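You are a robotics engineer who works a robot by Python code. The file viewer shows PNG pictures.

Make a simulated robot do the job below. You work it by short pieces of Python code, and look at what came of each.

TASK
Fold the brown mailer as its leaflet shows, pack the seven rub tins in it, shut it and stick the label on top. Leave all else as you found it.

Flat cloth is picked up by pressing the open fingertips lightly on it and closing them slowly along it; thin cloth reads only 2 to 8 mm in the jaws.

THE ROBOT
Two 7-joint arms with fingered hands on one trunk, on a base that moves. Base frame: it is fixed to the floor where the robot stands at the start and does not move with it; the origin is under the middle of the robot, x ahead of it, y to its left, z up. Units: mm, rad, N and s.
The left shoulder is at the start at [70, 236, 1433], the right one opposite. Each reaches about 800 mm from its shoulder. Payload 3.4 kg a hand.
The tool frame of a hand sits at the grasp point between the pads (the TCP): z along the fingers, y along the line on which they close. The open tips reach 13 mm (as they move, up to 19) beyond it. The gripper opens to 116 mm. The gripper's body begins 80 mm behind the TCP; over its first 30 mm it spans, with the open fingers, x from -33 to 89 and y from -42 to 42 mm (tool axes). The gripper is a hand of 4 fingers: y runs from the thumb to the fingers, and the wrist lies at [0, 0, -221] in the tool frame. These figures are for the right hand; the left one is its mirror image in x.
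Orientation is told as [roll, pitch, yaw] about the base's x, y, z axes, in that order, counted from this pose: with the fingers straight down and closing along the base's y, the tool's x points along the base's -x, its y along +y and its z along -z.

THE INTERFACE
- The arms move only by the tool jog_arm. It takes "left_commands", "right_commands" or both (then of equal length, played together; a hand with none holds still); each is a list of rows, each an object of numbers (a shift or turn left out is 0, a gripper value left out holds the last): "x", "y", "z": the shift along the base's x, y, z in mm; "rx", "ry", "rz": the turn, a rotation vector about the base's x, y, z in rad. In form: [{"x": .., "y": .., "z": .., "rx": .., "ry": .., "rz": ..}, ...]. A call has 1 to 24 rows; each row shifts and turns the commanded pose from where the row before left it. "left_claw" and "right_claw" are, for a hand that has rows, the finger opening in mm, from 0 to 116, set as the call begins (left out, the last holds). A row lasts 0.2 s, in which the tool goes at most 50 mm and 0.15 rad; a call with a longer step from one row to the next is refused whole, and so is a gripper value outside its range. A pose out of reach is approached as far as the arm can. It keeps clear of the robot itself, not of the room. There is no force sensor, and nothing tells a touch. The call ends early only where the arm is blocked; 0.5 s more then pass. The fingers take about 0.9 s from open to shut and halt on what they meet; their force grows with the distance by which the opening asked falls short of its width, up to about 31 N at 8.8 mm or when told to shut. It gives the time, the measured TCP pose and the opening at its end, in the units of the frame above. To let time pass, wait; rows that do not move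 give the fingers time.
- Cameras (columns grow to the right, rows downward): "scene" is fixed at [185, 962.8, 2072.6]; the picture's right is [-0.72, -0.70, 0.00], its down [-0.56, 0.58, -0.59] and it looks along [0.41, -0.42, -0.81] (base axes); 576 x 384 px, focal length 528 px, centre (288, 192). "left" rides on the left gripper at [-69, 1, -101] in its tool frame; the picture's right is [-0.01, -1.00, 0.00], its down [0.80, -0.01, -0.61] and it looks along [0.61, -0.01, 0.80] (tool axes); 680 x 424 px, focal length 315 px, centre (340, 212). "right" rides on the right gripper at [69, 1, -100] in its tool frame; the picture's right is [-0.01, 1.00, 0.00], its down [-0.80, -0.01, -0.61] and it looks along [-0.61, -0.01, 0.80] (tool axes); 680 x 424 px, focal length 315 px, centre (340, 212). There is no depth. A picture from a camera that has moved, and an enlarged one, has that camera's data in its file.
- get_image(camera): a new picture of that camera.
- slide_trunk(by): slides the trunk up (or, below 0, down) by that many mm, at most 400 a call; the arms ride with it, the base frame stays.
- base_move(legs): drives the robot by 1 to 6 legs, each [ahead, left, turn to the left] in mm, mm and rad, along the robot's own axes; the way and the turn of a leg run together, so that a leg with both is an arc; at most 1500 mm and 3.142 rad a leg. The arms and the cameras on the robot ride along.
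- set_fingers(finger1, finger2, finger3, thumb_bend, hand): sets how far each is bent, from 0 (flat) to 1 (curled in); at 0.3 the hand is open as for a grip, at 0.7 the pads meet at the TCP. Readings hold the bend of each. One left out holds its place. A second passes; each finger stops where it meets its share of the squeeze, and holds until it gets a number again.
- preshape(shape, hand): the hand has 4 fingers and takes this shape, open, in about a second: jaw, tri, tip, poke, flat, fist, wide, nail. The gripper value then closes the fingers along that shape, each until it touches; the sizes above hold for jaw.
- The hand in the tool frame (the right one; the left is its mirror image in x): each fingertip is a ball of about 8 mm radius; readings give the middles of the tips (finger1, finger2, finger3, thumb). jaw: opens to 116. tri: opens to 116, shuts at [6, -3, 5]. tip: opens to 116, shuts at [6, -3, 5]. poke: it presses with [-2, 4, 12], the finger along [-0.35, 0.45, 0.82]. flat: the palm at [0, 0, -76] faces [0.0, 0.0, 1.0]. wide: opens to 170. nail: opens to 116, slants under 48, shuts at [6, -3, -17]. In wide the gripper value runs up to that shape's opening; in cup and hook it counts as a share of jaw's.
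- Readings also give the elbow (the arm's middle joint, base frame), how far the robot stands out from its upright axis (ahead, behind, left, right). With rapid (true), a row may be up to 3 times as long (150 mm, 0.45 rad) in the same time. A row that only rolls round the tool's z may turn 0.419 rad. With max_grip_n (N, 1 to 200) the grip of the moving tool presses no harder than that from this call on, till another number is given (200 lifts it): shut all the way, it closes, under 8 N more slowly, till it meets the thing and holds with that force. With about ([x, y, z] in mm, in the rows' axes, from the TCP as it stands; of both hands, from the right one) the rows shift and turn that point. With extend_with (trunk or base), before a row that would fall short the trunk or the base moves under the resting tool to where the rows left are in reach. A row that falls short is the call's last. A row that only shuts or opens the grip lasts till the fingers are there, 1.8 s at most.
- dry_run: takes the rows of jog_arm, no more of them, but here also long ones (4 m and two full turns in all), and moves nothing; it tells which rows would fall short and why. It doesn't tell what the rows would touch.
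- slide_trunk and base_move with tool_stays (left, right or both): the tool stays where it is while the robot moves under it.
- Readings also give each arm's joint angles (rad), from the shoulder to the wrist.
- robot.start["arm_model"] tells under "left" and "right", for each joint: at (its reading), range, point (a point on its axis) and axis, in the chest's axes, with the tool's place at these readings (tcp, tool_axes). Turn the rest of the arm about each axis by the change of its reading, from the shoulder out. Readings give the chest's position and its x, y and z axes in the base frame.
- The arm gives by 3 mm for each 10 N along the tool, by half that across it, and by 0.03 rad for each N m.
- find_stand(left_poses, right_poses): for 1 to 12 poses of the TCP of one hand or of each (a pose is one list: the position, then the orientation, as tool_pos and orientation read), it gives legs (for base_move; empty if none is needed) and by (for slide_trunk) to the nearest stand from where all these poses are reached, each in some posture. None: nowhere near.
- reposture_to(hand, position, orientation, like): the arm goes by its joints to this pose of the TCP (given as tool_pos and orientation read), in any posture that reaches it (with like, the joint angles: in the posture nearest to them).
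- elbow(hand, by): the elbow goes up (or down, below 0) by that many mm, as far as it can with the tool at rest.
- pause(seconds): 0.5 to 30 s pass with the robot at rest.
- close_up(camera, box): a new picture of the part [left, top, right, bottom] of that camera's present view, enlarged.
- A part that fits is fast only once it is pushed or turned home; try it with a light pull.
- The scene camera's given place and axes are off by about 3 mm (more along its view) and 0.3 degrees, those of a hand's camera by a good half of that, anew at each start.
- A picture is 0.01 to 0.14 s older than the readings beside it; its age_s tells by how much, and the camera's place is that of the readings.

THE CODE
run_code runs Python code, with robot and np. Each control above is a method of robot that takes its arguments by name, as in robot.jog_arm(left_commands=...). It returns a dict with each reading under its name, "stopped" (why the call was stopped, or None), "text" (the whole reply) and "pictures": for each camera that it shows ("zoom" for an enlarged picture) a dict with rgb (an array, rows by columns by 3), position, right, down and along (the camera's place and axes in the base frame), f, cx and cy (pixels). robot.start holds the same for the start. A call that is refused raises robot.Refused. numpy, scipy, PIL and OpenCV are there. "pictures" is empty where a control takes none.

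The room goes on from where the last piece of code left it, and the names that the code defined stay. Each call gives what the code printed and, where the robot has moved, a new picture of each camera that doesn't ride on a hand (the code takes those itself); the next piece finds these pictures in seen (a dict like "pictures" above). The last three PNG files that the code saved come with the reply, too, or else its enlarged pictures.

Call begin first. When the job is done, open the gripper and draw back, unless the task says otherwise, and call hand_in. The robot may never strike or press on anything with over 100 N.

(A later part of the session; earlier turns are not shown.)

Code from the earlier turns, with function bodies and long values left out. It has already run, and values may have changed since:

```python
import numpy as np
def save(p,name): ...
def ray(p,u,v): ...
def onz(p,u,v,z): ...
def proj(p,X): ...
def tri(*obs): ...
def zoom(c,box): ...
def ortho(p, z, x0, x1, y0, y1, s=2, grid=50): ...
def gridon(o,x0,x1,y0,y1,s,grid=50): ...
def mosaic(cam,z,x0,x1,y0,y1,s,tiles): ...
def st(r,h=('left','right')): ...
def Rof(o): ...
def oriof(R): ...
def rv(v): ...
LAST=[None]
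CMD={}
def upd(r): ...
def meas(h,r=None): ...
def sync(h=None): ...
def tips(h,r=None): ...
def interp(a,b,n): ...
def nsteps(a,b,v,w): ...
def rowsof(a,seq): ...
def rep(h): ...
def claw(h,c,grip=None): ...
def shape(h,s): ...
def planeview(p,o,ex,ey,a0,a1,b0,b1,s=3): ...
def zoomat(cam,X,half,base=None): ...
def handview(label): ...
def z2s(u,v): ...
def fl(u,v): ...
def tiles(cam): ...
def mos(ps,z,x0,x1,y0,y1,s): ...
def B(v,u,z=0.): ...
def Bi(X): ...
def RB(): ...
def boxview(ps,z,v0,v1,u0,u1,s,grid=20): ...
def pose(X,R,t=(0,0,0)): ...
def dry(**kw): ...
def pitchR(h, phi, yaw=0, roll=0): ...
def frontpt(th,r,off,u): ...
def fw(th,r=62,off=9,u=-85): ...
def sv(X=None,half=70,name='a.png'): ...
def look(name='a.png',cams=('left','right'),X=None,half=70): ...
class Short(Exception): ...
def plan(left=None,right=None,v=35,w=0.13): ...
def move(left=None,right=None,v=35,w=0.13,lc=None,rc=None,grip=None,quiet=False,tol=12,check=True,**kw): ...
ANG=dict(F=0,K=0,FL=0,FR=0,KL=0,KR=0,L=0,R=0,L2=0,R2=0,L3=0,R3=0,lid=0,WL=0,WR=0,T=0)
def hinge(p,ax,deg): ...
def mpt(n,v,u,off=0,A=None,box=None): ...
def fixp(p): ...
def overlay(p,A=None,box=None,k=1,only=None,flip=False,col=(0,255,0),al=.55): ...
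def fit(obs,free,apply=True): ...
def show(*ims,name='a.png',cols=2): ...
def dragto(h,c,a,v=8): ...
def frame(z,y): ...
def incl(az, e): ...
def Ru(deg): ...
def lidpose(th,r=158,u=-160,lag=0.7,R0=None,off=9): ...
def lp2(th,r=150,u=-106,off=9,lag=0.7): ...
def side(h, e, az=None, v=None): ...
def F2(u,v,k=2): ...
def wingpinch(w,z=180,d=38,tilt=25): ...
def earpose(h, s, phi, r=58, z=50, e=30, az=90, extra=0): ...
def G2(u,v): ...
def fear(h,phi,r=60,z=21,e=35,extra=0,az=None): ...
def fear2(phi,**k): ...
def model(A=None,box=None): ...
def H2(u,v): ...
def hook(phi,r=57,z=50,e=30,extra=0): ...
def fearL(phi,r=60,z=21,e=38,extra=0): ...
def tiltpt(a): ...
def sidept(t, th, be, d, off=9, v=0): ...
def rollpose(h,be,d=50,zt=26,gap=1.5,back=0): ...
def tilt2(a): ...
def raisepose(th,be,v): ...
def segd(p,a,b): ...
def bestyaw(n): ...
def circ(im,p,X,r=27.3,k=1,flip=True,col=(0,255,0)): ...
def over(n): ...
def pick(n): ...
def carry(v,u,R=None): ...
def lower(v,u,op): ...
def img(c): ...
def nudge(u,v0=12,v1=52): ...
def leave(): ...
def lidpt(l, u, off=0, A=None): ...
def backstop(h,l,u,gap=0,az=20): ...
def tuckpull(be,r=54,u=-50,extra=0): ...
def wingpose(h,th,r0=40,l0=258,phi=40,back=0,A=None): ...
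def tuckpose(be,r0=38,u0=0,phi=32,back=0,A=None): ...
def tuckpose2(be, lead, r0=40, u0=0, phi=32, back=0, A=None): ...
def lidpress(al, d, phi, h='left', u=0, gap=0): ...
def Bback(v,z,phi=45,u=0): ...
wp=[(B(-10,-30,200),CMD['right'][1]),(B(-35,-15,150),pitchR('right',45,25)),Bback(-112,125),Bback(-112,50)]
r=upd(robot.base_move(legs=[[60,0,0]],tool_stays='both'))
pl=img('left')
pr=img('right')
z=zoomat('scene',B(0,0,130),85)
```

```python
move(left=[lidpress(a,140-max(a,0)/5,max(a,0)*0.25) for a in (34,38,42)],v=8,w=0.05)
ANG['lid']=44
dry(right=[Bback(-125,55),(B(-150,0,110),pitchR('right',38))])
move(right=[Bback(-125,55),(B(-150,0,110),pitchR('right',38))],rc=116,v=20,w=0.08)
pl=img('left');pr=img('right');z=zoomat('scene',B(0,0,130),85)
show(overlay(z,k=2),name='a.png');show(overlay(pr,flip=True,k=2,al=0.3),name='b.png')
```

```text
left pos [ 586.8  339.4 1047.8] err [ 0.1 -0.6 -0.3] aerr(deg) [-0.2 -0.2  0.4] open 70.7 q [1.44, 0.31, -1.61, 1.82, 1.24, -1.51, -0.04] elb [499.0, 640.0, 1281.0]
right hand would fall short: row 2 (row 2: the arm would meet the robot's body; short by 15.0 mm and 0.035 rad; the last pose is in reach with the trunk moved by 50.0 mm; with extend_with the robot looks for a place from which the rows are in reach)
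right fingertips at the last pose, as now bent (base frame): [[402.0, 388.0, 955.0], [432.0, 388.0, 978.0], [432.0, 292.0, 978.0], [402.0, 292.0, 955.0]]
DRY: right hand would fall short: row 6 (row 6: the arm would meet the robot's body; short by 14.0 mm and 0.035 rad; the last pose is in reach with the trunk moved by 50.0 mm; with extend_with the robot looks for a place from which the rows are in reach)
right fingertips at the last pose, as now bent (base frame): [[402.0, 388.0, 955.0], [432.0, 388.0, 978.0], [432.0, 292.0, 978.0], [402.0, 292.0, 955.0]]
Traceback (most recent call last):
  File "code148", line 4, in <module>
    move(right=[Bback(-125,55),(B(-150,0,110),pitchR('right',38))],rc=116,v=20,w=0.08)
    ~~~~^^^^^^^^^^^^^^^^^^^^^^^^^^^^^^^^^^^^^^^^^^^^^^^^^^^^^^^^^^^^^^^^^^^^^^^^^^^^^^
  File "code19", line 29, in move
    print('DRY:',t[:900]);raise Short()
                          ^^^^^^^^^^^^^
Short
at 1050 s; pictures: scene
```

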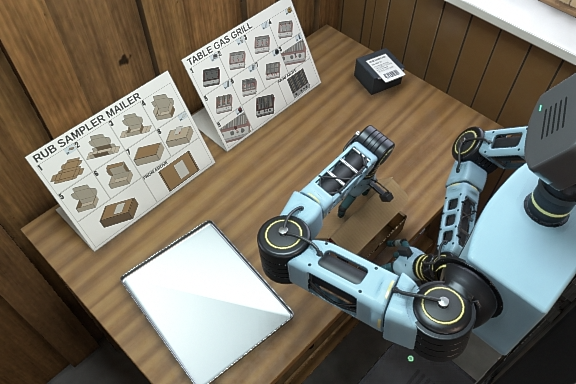

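```python
r=upd(robot.slide_trunk(by=70,tool_stays='both'));print(r['chest position'],r['stopped']);rep('left');rep('right')
move(right=[Bback(-125,55),(B(-150,0,110),pitchR('right',38))],rc=116,v=20,w=0.08)
pl=img('left');pr=img('right');z=zoomat('scene',B(0,0,130),85)
show(overlay(z,k=2),name='a.png');show(overlay(pr,flip=True,k=2,al=0.25),name='b.png')
```

```text
[162.0, 349.7, 1390.7] None
left pos [ 587.4  339.5 1047.3] err [ 0.7 -0.5 -0.8] aerr(deg) [-0.2 -0.2  0.4] open 70.6 q [1.33, 0.29, -1.71, 1.74, 1.11, -1.4, -0.04] elb [494.0, 634.0, 1321.0]
right pos [453.  339.5 899.9] err [-1.9 -0.5  0.2] aerr(deg) [0.1 0.1 0.1] open 80.2 q [0.74, 0.21, -2.13, 1.78, -0.15, -1.63, 0.54] elb [403.0, 80.0, 1178.0]
right pos [414.  339.8 971.4] err [-1.  -0.2  1.4] aerr(deg) [0.2 0.1 0.3] open 116.3 q [0.77, 0.26, -2.04, 2.11, -0.03, -1.83, 0.44] elb [407.0, 68.0, 1187.0]
at 1053 s; pictures: scene, a.png, b.png
```

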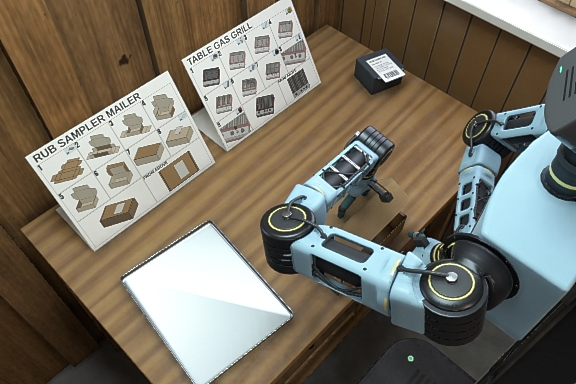

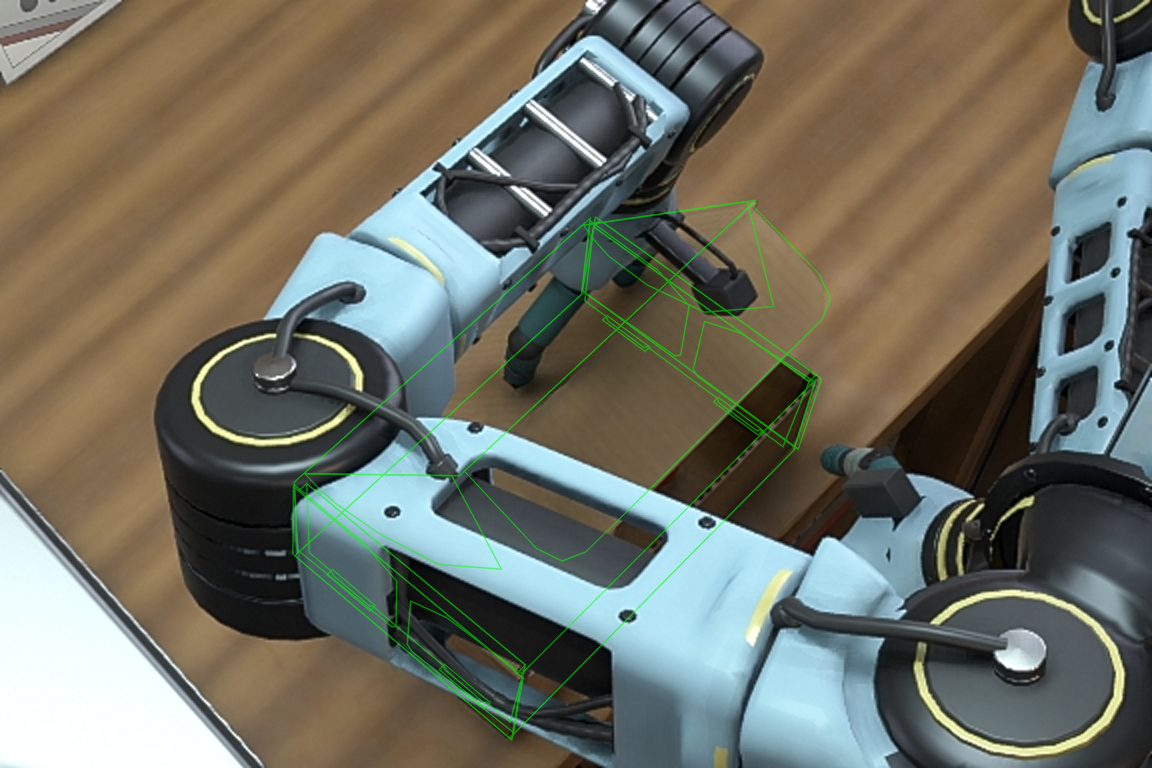

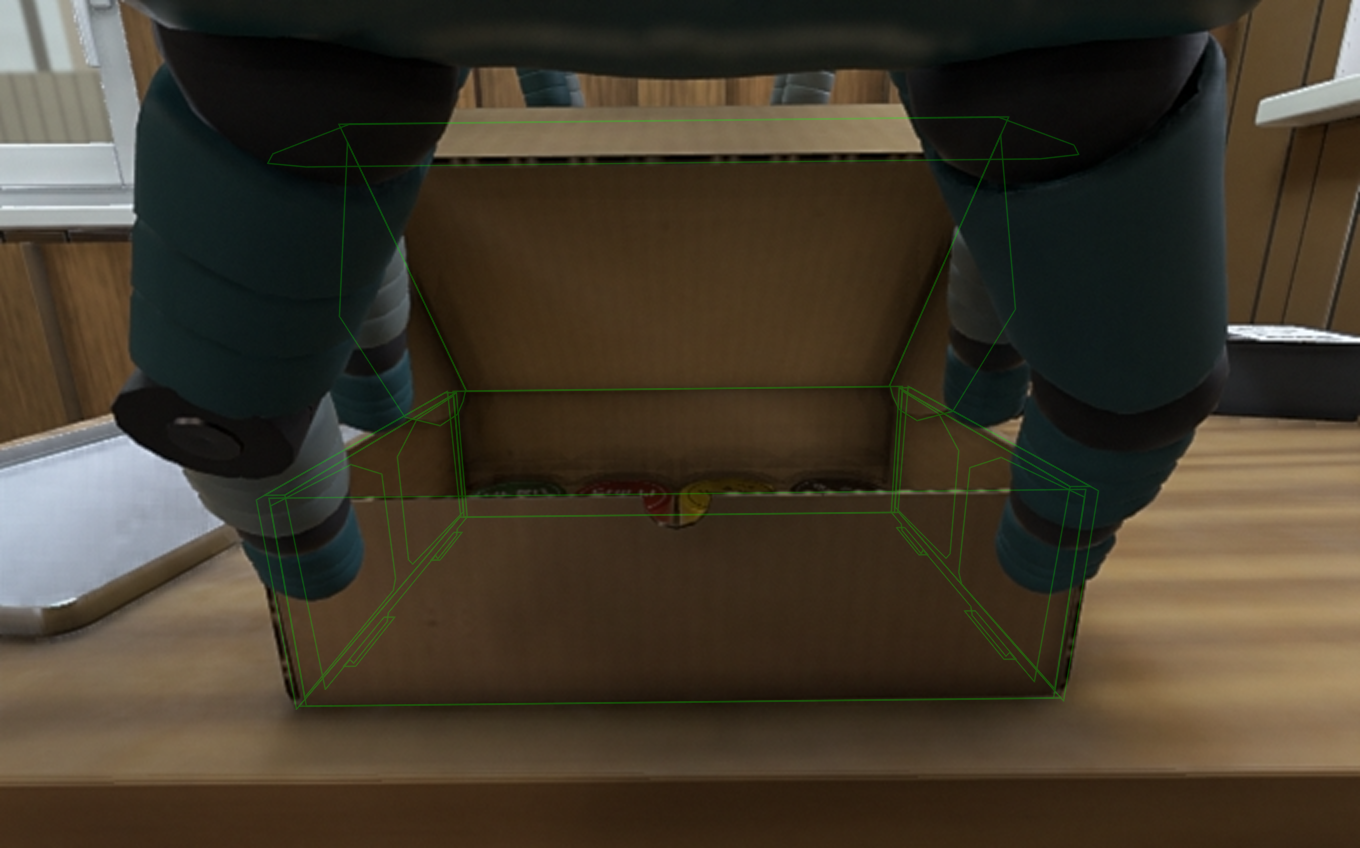

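```python
def bright(a,g=0.55): return (255*(a/255.)**g).astype(np.uint8)
za=zoomat('right',B(50,120,76),40,pr);zb=zoomat('right',B(50,-120,76),40,pr)
show(bright(za['rgb'][::-1,::-1]),bright(zb['rgb'][::-1,::-1]),bright(overlay(za,flip=True,al=.3)),bright(overlay(zb,flip=True,al=.3)),name='a.png')
```

```text
at 1053 s; pictures: a.png
```

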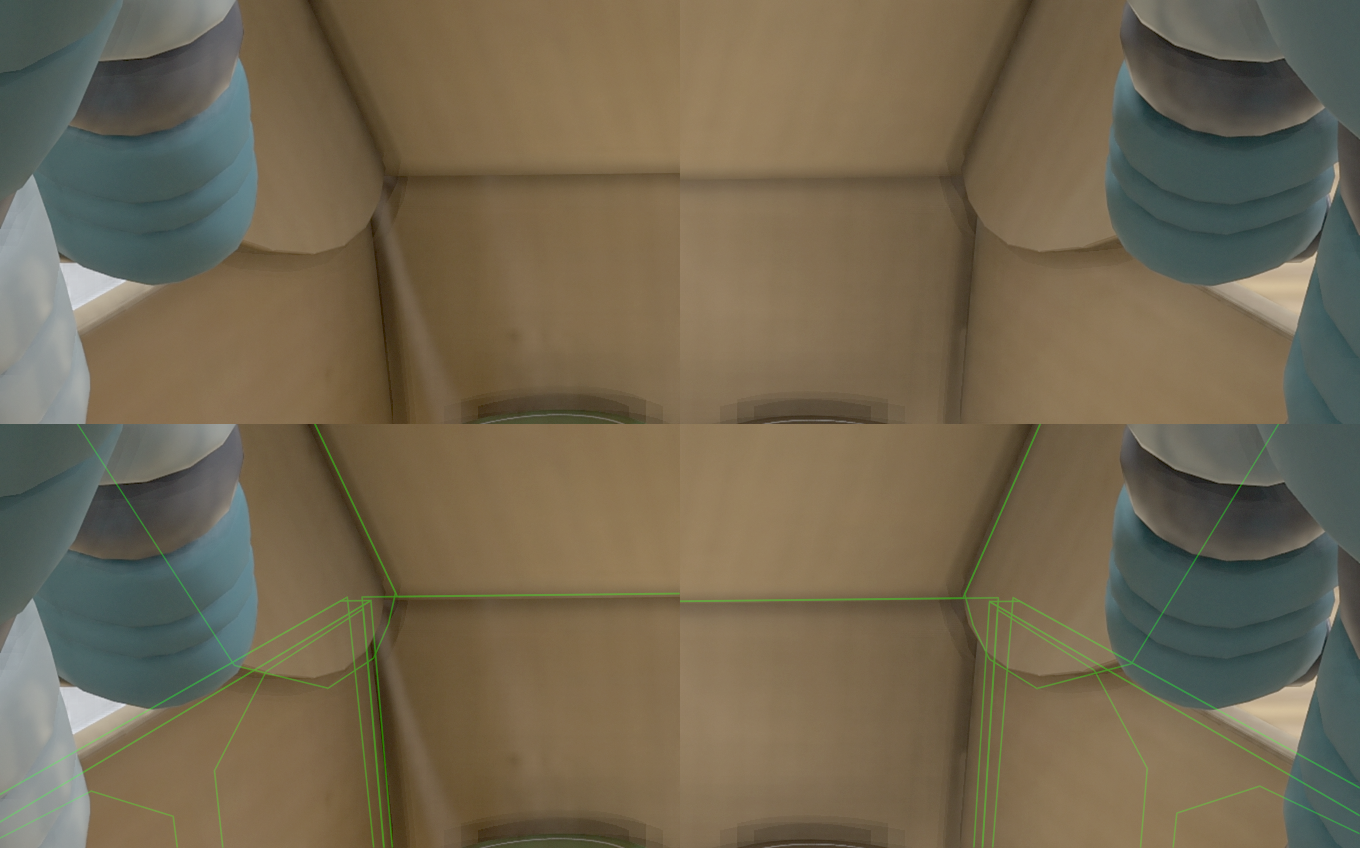

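```python
move(left=[lidpress(a,140-max(a,0)/5,max(a,0)*0.25) for a in (46,50,55,60,65,70,73,76)],v=8,w=0.05)
ANG['lid']=77;ANG['T']=66
pl=img('left');pr=img('right');z=zoomat('scene',B(0,0,100),85)
show(overlay(z,k=2),name='a.png');show(overlay(pl,flip=True),bright(overlay(pr,flip=True,al=0.3),.7),name='b.png')
```

```text
left pos [548.7 338.2 984.7] err [ 0.9 -1.8 -1. ] aerr(deg) [-0.2 -0.2  0.2] open 70.3 q [1.21, 0.26, -1.87, 1.84, 0.77, -1.36, 0.21] elb [481.0, 629.0, 1288.0]
at 1057 s; pictures: scene, a.png, b.png
```

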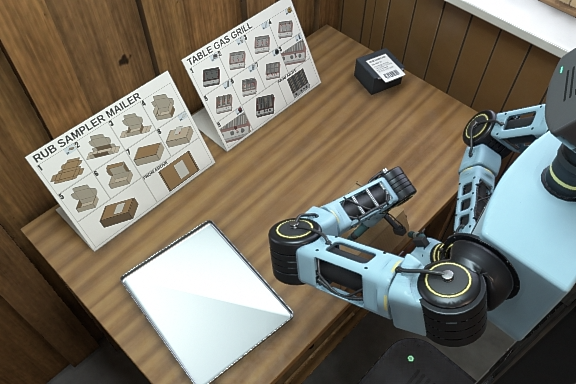

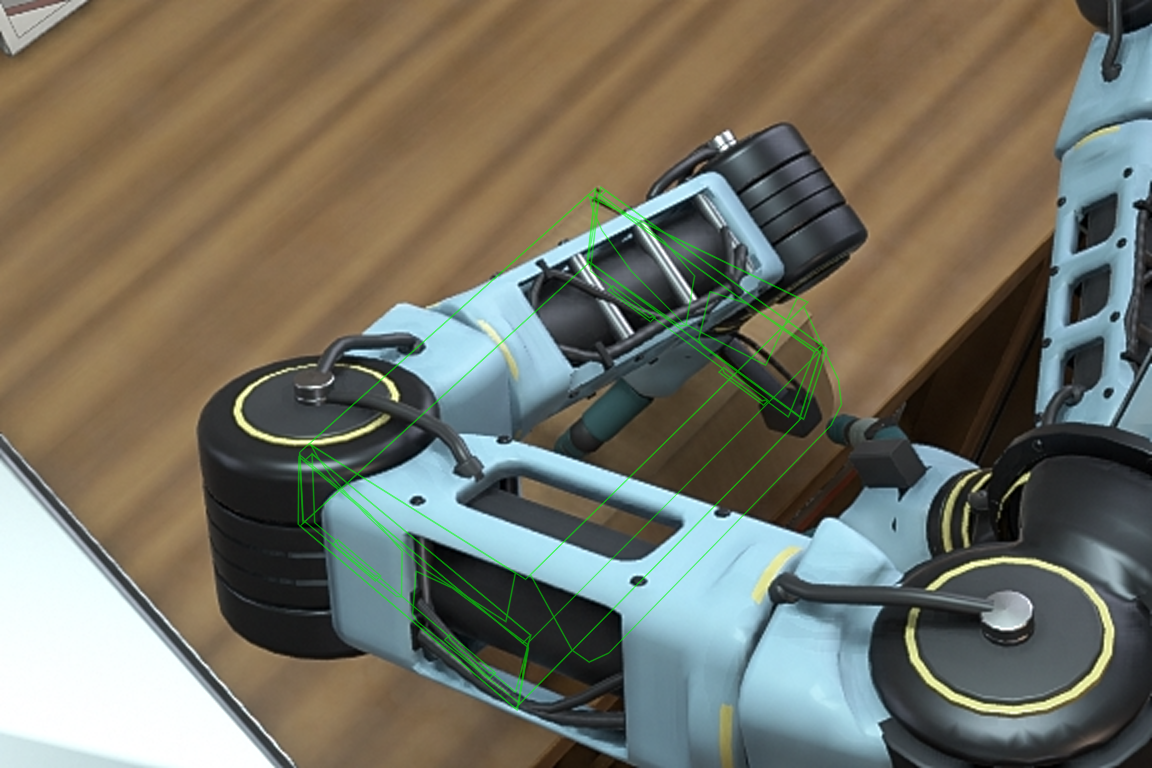

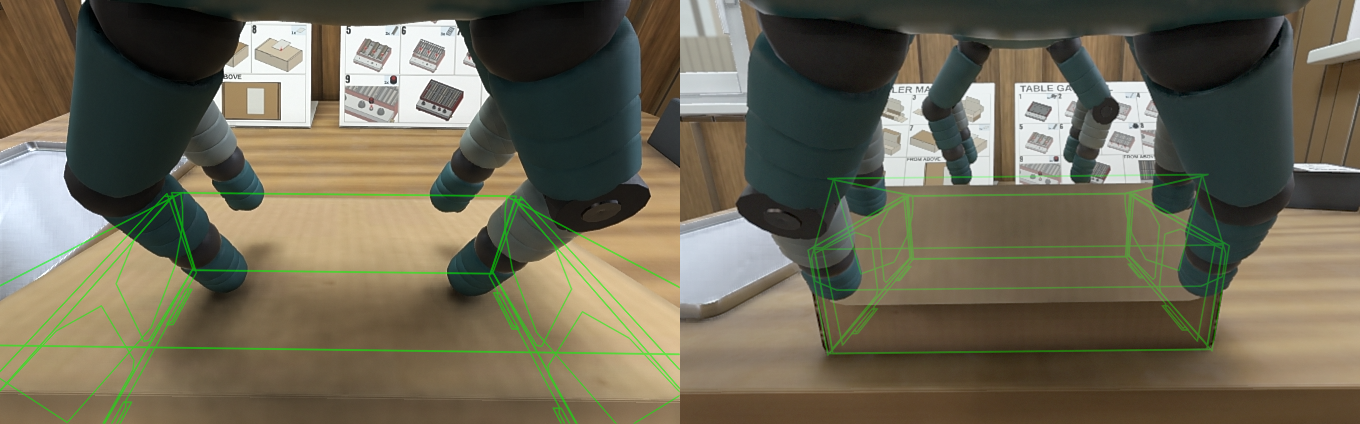

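```python
def rowobs(p,row,panel,q,k=1):
    c=proj(fixp(p),mpt(panel,*q))
    return (p,(c[0],424-row/k),panel,q)
obs=[rowobs(pl,397,'lid',(317,0)),rowobs(pl,197,'lid',(157.6,0)),rowobs(pr,185,'lid',(317,0)),rowobs(pr,302,'T',(387,0)),rowobs(pr,352,'base',(-82,0))]
fit(obs,['K','lid','T'],apply=False)
fit(obs,['K','lid','T','x'],apply=False)
show(bright(overlay(pl,flip=True,k=2,al=.3),.8),name='a.png');show(bright(overlay(pr,flip=True,k=2,al=0.3),.7),name='b.png')
```

```text
{'K': np.float64(92.9), 'lid': np.float64(73.4), 'T': np.float64(59.2)} res mm [ 0.1  1.1  0.  -1.7 -0.  -0.8 -0.   0.   0.   0.4]
{'K': np.float64(92.4), 'lid': np.float64(73.9), 'T': np.float64(59.2), 'x': np.float64(564.3)} res mm [ 0.1  1.   0.  -1.7 -0.  -0.8 -0.   0.  -0.  -0.1]
at 1057 s; pictures: a.png, b.png
```

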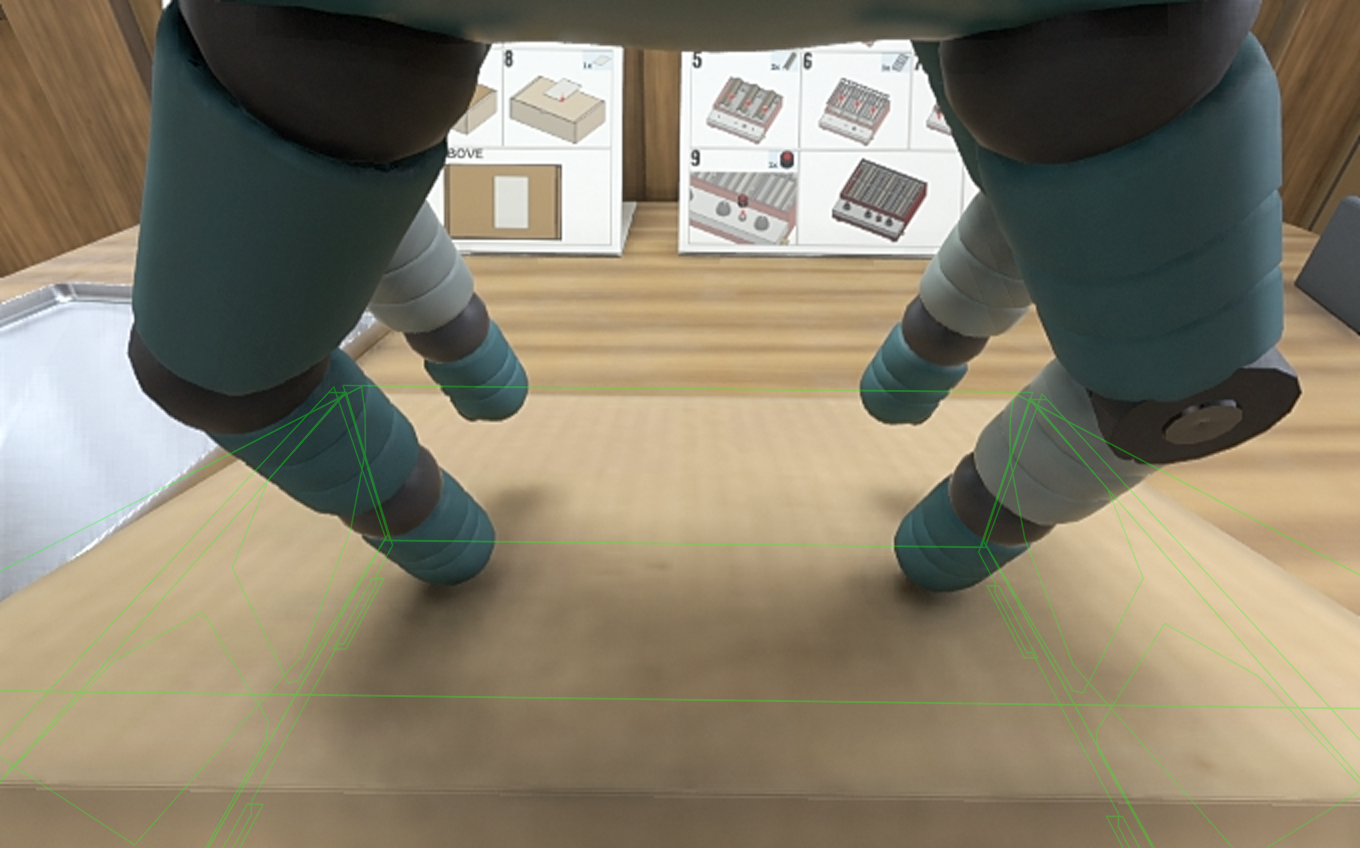

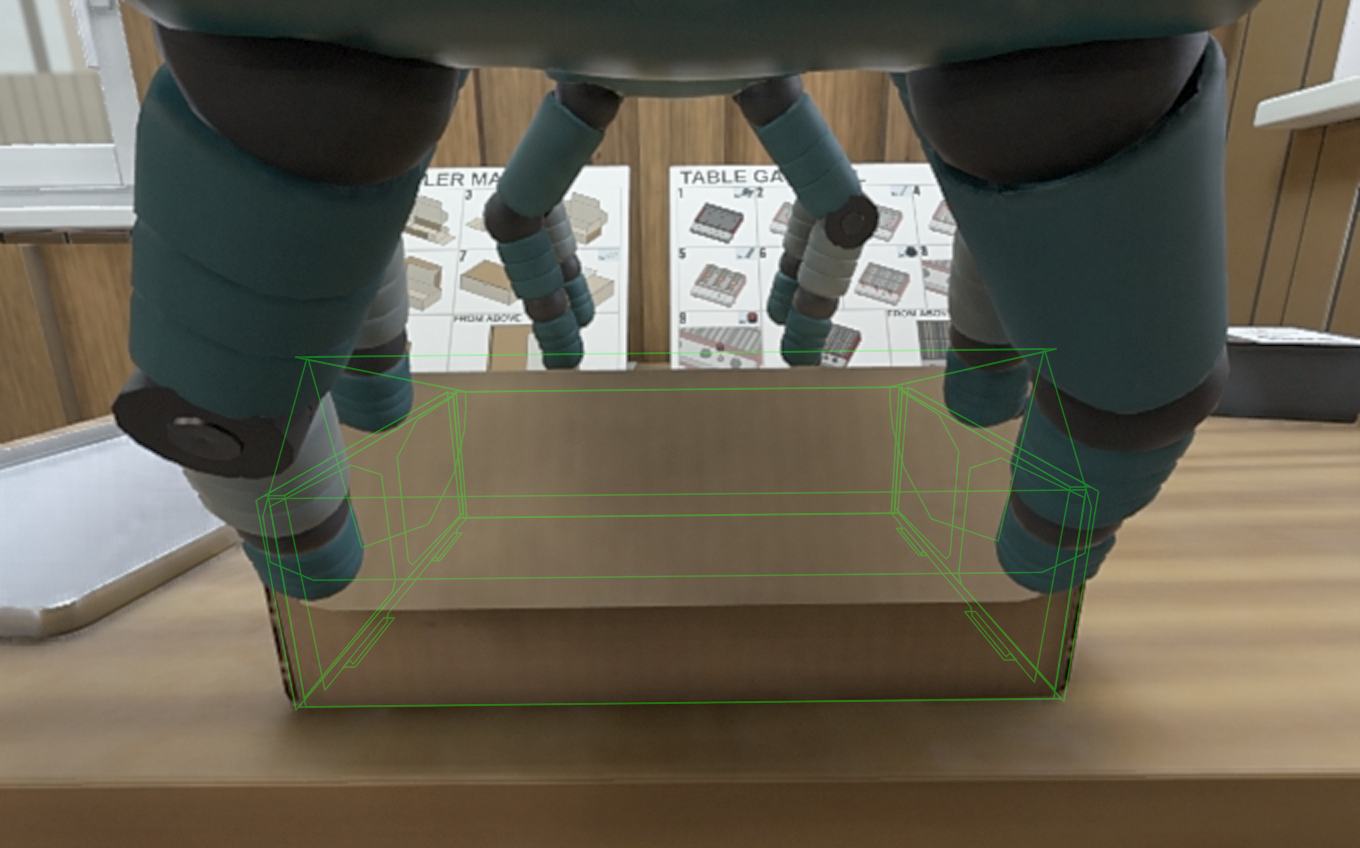

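```python
ANG.update(K=91.5,lid=74.5,T=61)
upd(robot.pause(seconds=6))
move(left=[lidpress(a,125,a*0.25) for a in (72,66,60,54,50)],v=8,w=0.05)
upd(robot.pause(seconds=1.5))
ANG['lid']=55
pl=img('left');pr=img('right');z=zoomat('scene',B(0,0,100),85)
show(overlay(z,k=2),name='c.png');show(bright(overlay(pl,flip=True,k=2,al=.3),.8),name='a.png');show(bright(overlay(pr,flip=True,k=2,al=0.3),.7),name='b.png')
```

```text
left pos [ 572.9  338.6 1030.2] err [ 0.4 -1.4 -2. ] aerr(deg) [-0.1 -0.4  0.2] open 72.4 q [1.3, 0.29, -1.76, 1.79, 1.02, -1.38, 0.04] elb [490.0, 634.0, 1315.0]
at 1067 s; pictures: scene, c.png, a.png, b.png
```

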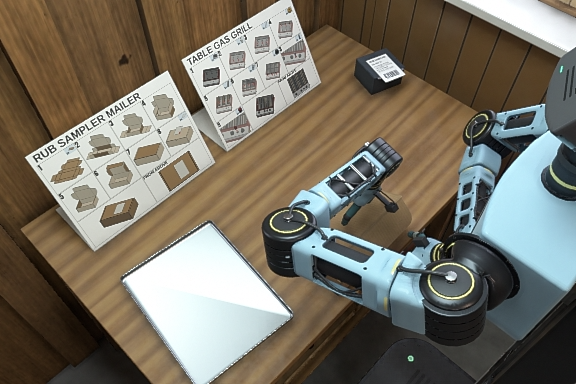

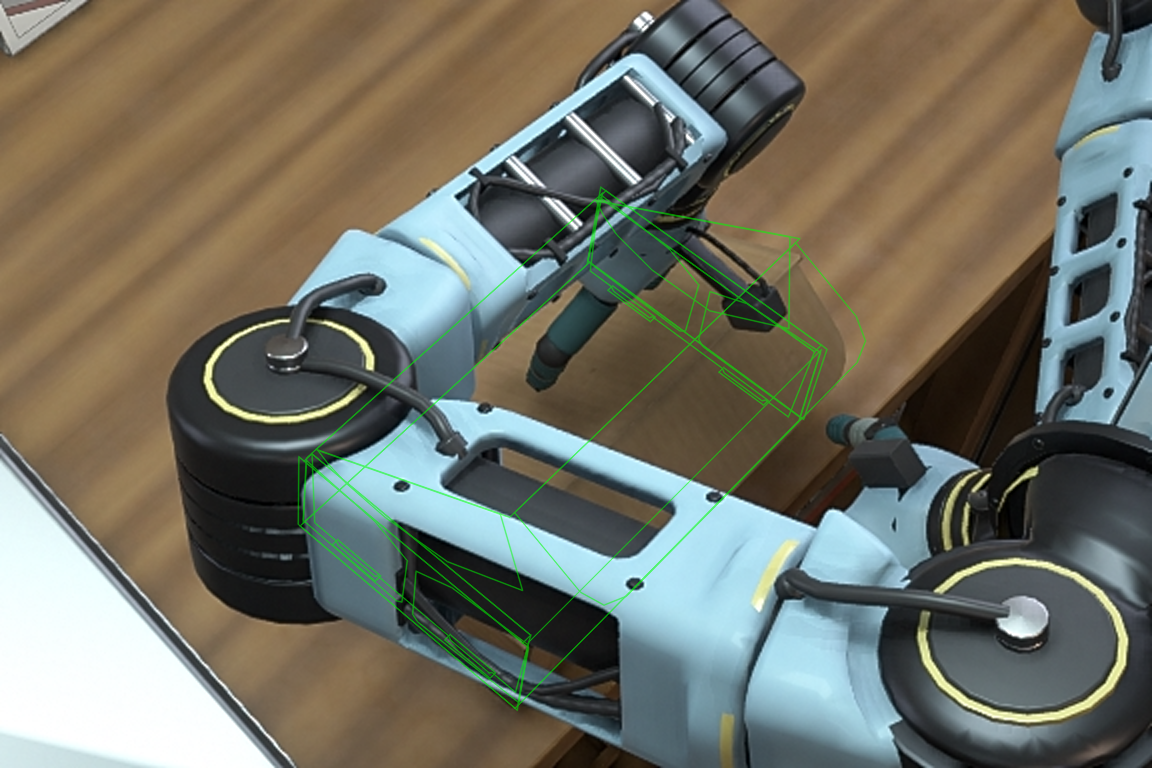

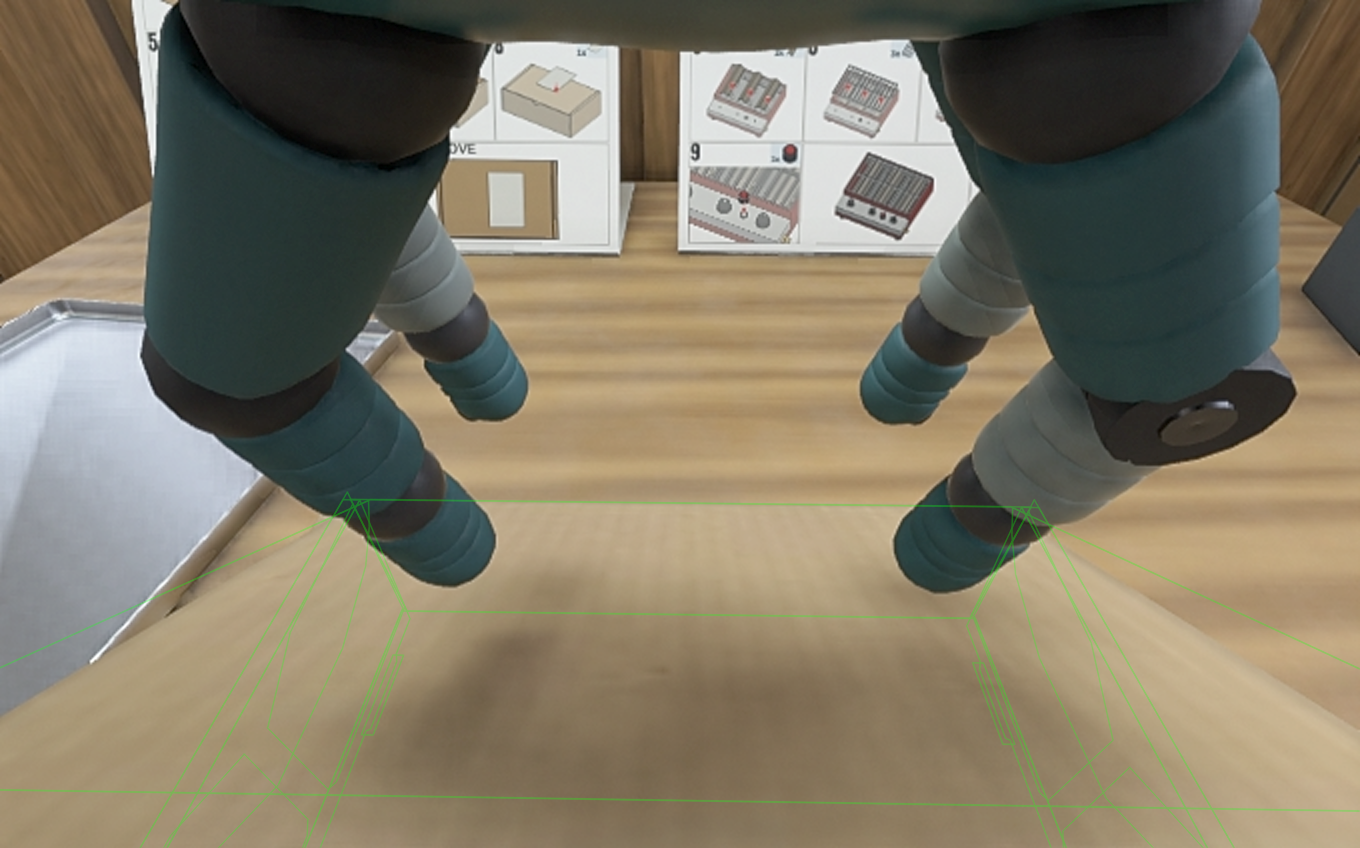

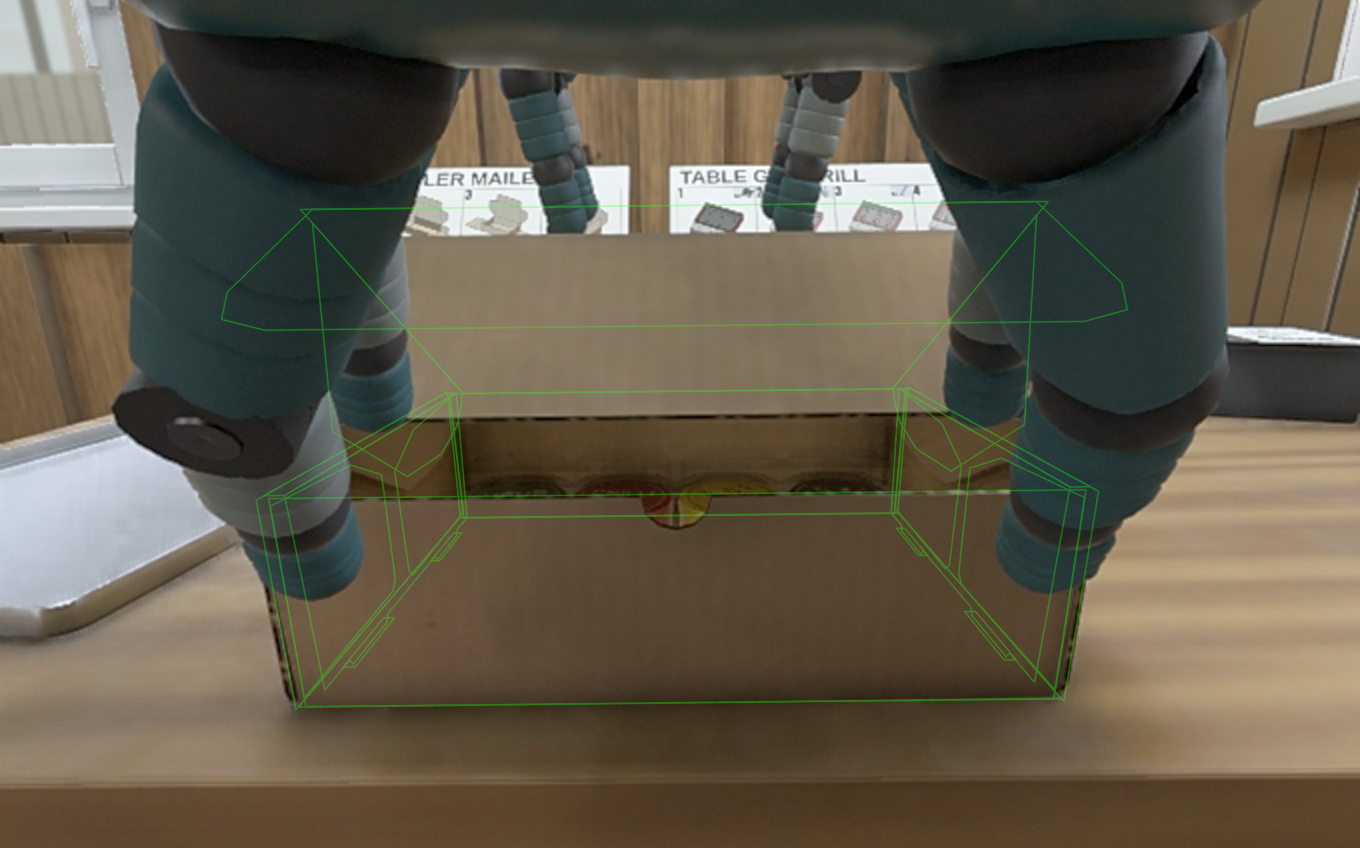

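```python
obs=[rowobs(pl,504,'lid',(157.6,0),2),rowobs(pr,234,'lid',(317,0),2),rowobs(pr,415,'T',(387,0),2)]
fit(obs,['lid','T'],apply=True)
print(Bi(mpt('T',387,0)),Bi(mpt('lid',317,0)),Bi(mpt('K',157.6,0)),Bi(mpt('F',-157.6,0)))
def Aback(v,z,phi=0,u=0): return pose(B(v,u,z),pitchR('left',phi),(-19,0,4.5))
dry(left=[Aback(60,150,10),Aback(103,110,3),Aback(103,62,3),Aback(90,62,3)])
dry(left=[Aback(60,150,10),Aback(103,110,8),Aback(103,62,8),Aback(90,62,8)])
```

```text
{'lid': np.float64(58.8), 'T': np.float64(71.0)} res mm [ 0.   0.3 -0.1 -0.  -0.3  0. ]
[-111.     0.   109.3] [-58.4   0.  155.5] [80.   0.  76.6] [-81.3   0.   76.6]
every row is in reach
left fingertips at the last pose, as now bent (base frame): [[655.0, 295.0, 920.0], [693.0, 295.0, 923.0], [693.0, 383.0, 923.0], [656.0, 383.0, 920.0]]
every row is in reach
left fingertips at the last pose, as now bent (base frame): [[655.0, 295.0, 920.0], [693.0, 295.0, 926.0], [692.0, 383.0, 926.0], [656.0, 383.0, 920.0]]
at 1067 s; pictures: scene
```

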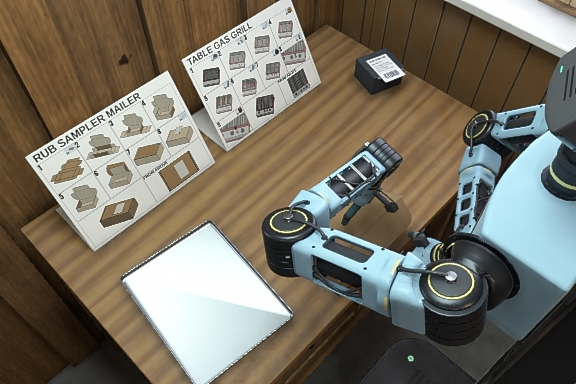

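```python
move(left=[Aback(60,150,8),Aback(105,115,3),Aback(105,62,3)],v=20,w=0.08)
move(left=Aback(92,62,3),v=8)
def tuckpush(al,be,r,gap=0,phi=45,K=90.5):
    X=mpt('T',317+r,0,-8.85-gap,dict(K=K,lid=al+90-K,T=be))
    return pose(X,pitchR('right',phi),(-19,0,4.5))
path=[(60,71,51),(60,80,50),(60,90,48.5),(60,100,47),(60.5,106,46),(65,105,45.5),(70,104,45)]
for a in path:
    A=dict(K=90.5,lid=a[0]-.5,T=a[1]);print(a,'ball',Bi(mpt('T',317+a[2],0,-8.85,A)),'tip',Bi(mpt('T',387,0,0,A)))
dry(right=[tuckpush(60.3,71,51,gap=18,K=91.5)]+[tuckpush(*a) for a in path])
move(right=tuckpush(60.3,71,51,gap=14,K=91.5),rc=90,v=12,w=0.06)
pl=img('left');pr=img('right');z=zoomat('scene',B(0,0,100),85)
show(overlay(z,k=2),name='c.png');show(overlay(pl,flip=True),bright(overlay(pr,flip=True,al=0.3),.7),name='b.png')
```

```text
left pos [689.1 338.3 926. ] err [ 0.4 -1.7 -1.5] aerr(deg) [-0.1 -0.5  0.1] open 72.4 q [1.11, -0.08, -1.66, 0.71, 1.24, -1.15, -0.68] elb [468.0, 530.0, 1266.0]
left pos [676.8 338.9 924.8] err [ 1.1 -1.1 -2.7] aerr(deg) [-0.2 -0.7  0.1] open 72.4 q [1.1, -0.02, -1.67, 0.84, 1.21, -1.16, -0.6] elb [475.0, 551.0, 1265.0]
(60, 71, 51) ball [-101.     0.   129.5] tip [-109.5    0.   110.4]
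(60, 80, 50) ball [-95.6   0.  123.7] tip [-101.7    0.   102.7]
(60, 90, 48.5) ball [-88.6   0.  118.7] tip [-91.7   0.   95.7]
(60, 100, 47) ball [-81.1   0.  115.2] tip [-80.6   0.   90.5]
(60.5, 106, 46) ball [-76.7   0.  112.4] tip [-73.7   0.   87. ]
(65, 105, 45.5) ball [-79.7   0.  100.7] tip [-75.3   0.   75. ]
(70, 104, 45) ball [-82.    0.   87.3] tip [-75.8   0.   61.5]
every row is in reach
right fingertips at the last pose, as now bent (base frame): [[455.0, 406.0, 921.0], [482.0, 406.0, 948.0], [482.0, 274.0, 947.0], [456.0, 274.0, 921.0]]
right pos [434.9 340.3 989.6] err [-1.6  0.3  0.8] aerr(deg) [0.2 0.2 0. ] open 90.6 q [0.8, 0.24, -2.06, 2.1, -0.1, -1.88, 0.44] elb [415.0, 71.0, 1193.0]
at 1071 s; pictures: scene, c.png, b.png
```

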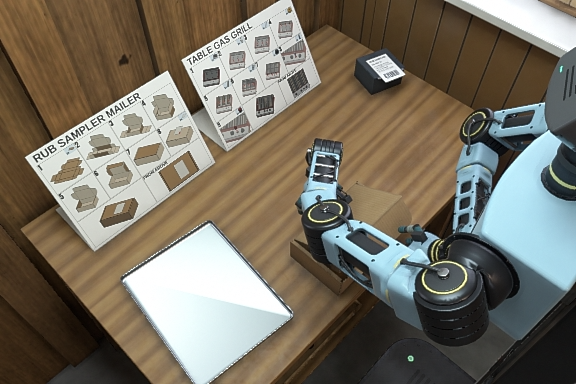

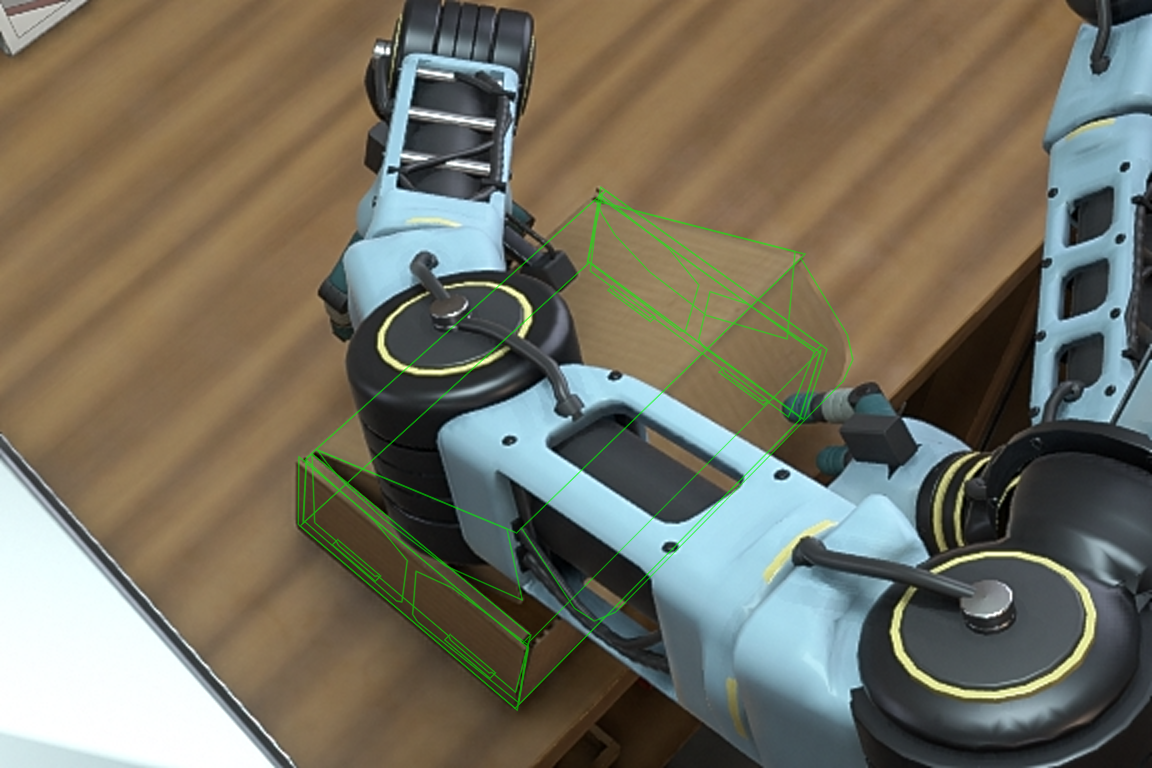

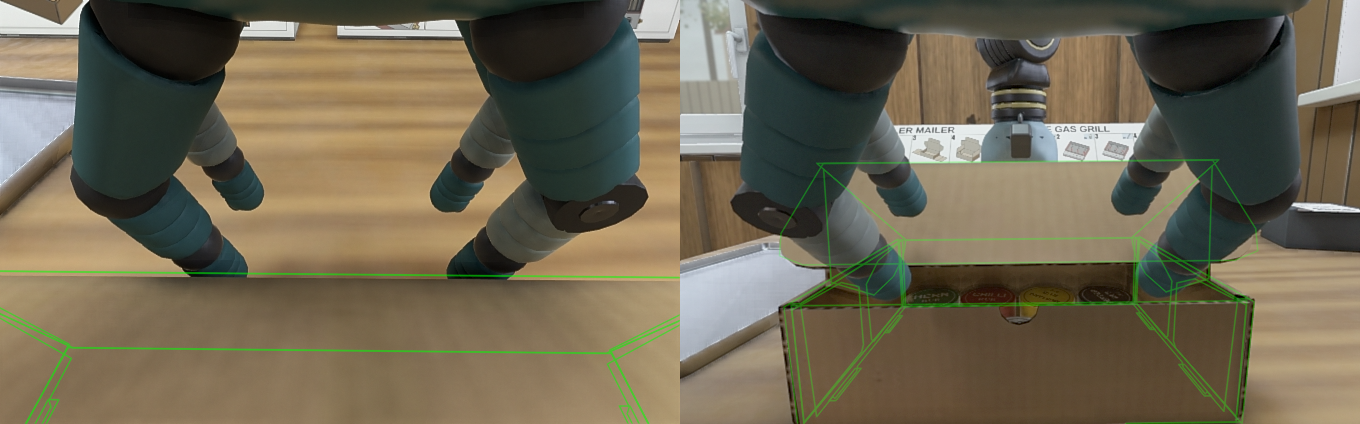

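```python
move(right=[tuckpush(60.3,71,51,K=91.5)]+[tuckpush(*a) for a in path[1:5]],v=5,w=0.06)
ANG.update(K=90.5,lid=60,T=105)
print(LAST[0]['right_fingertips'],LAST[0]['left_fingertips']);rep('left')
pl=img('left');pr=img('right');z=zoomat('scene',B(-60,100,90),30);z2=zoomat('scene',B(0,0,100),85)
show(bright(overlay(z,al=.3),.7),overlay(z2,al=.3),overlay(pl,flip=True),name='c.png');show(bright(overlay(pr,flip=True,k=2,al=0.3),.7),name='b.png')
```

```text
right pos [469.7 339.2 963. ] err [-1.9 -0.8  0.8] aerr(deg) [0.3 0.4 0.1] open 90.8 q [0.84, 0.26, -2.05, 2.0, -0.08, -1.73, 0.45] elb [424.0, 65.0, 1200.0]
[[18.4, 53.2, 5.1], [-18.7, 53.6, 5.2], [-18.4, -52.6, 3.6], [18.8, -52.7, 5.1]] [[-19.0, 43.7, 4.3], [18.6, 43.5, 3.9], [18.8, -43.9, 3.9], [-19.0, -44.1, 3.7]]
left pos [677.  338.6 925.2] err [ 1.3 -1.4 -2.3] aerr(deg) [-0.2 -0.6  0.1] open 70.4 q [1.12, -0.03, -1.7, 0.83, 1.24, -1.15, -0.61] elb [473.0, 550.0, 1272.0]
at 1074 s; pictures: scene, c.png, b.png
```

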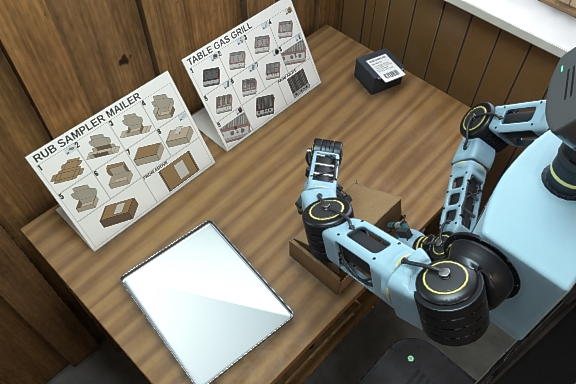

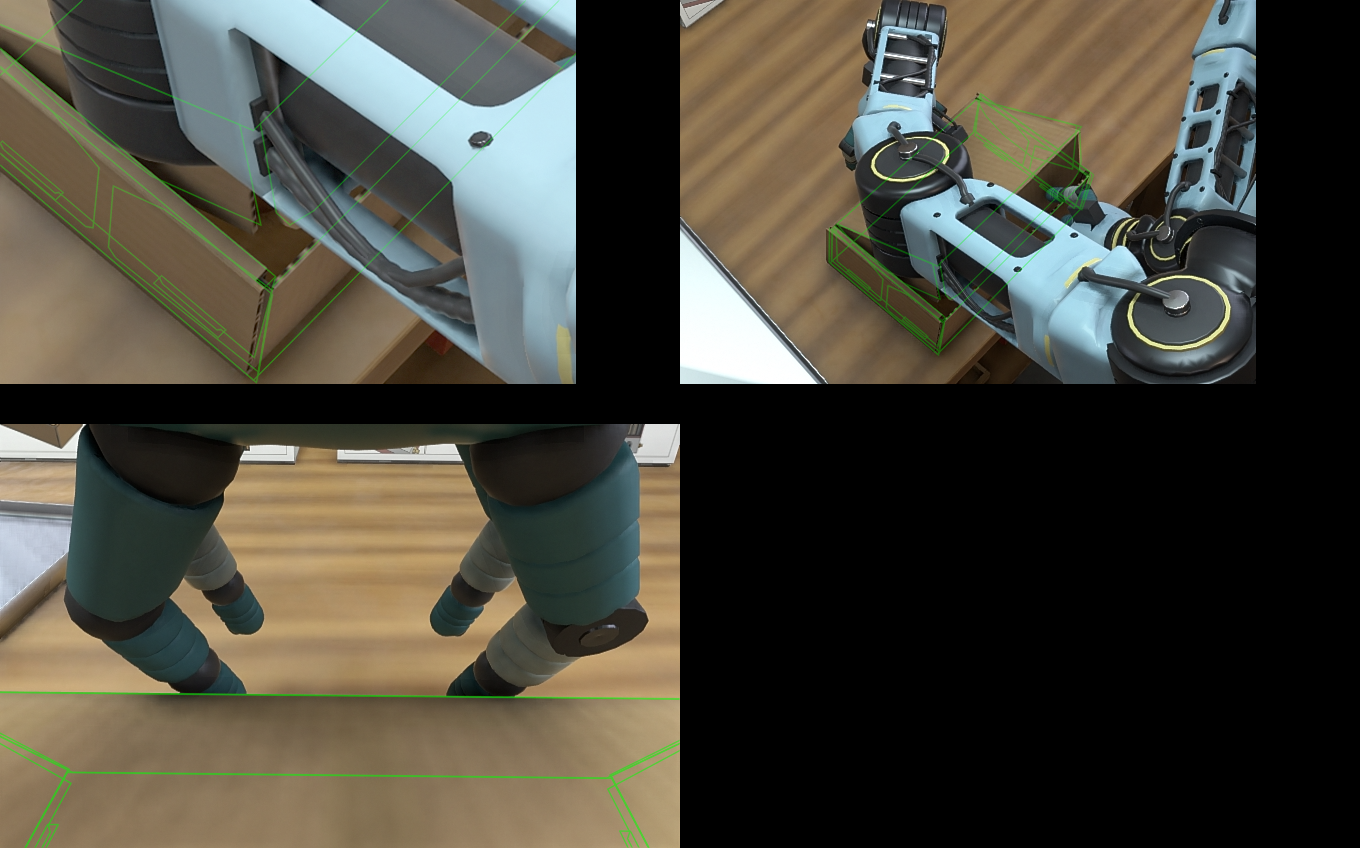

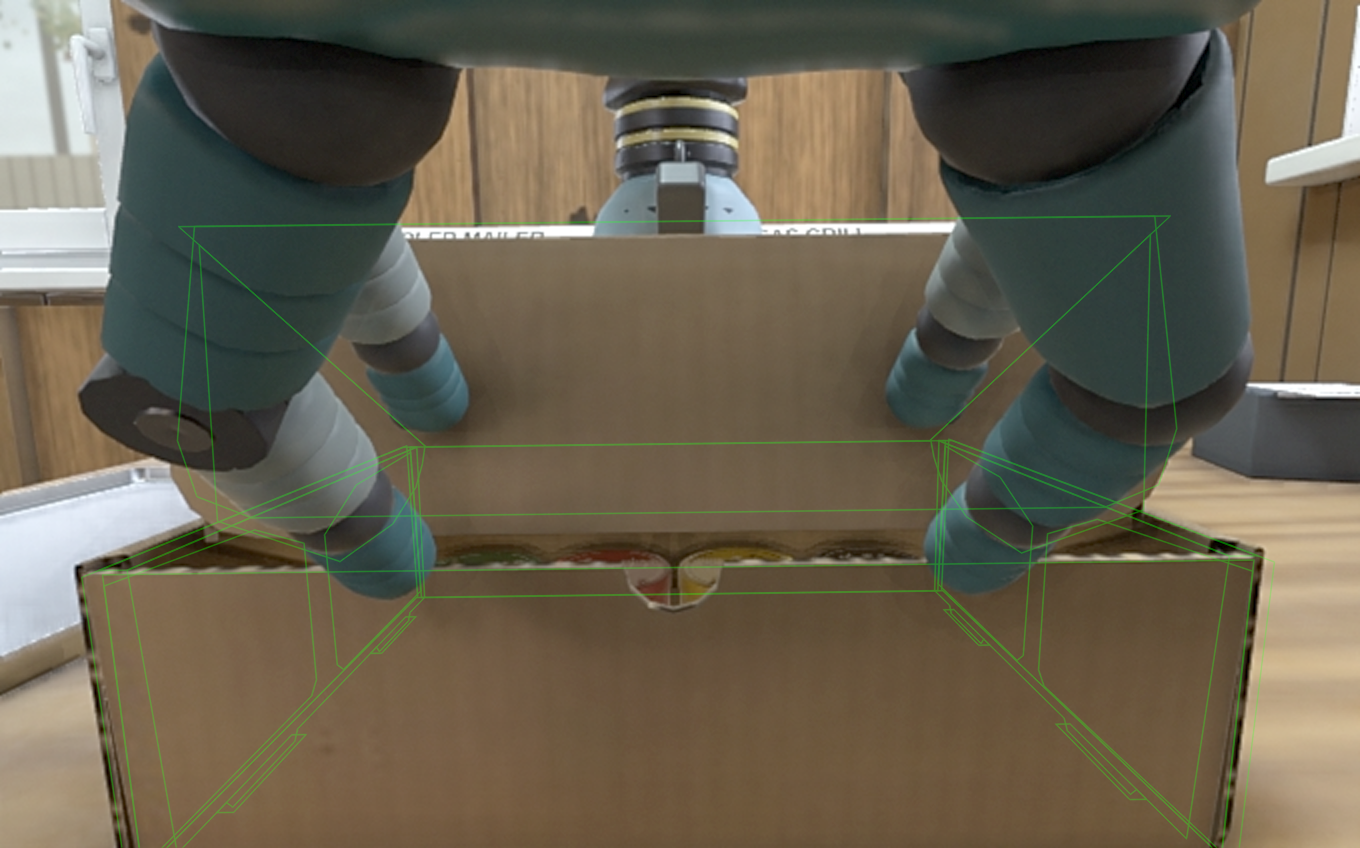

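```python
def sh(P,dv=0,dz=0,du=0): return (P[0]+RB()@np.array([dv,du,dz]),P[1])
move(right=[sh(tuckpush(60.5,106,46),3,1),sh(tuckpush(63,105.5,46),3,0),sh(tuckpush(65,105,45.5),3,0)],v=4,w=0.06)
ANG.update(K=90,lid=66.5,T=105)
pr=img('right');z=zoomat('scene',B(-60,100,90),30);z2=zoomat('scene',B(-60,-100,100),30)
show(bright(z['rgb'],.7),bright(z2['rgb'],.7),name='c.png');show(bright(overlay(pr,flip=True,k=2,al=0.2),.7),name='b.png')
```

```text
right pos [471.2 338.6 951.4] err [-0.4 -1.4  1. ] aerr(deg) [0.2 0.1 0.2] open 91.1 q [0.82, 0.26, -2.06, 1.95, -0.09, -1.7, 0.46] elb [418.0, 68.0, 1199.0]
at 1076 s; pictures: scene, c.png, b.png
```

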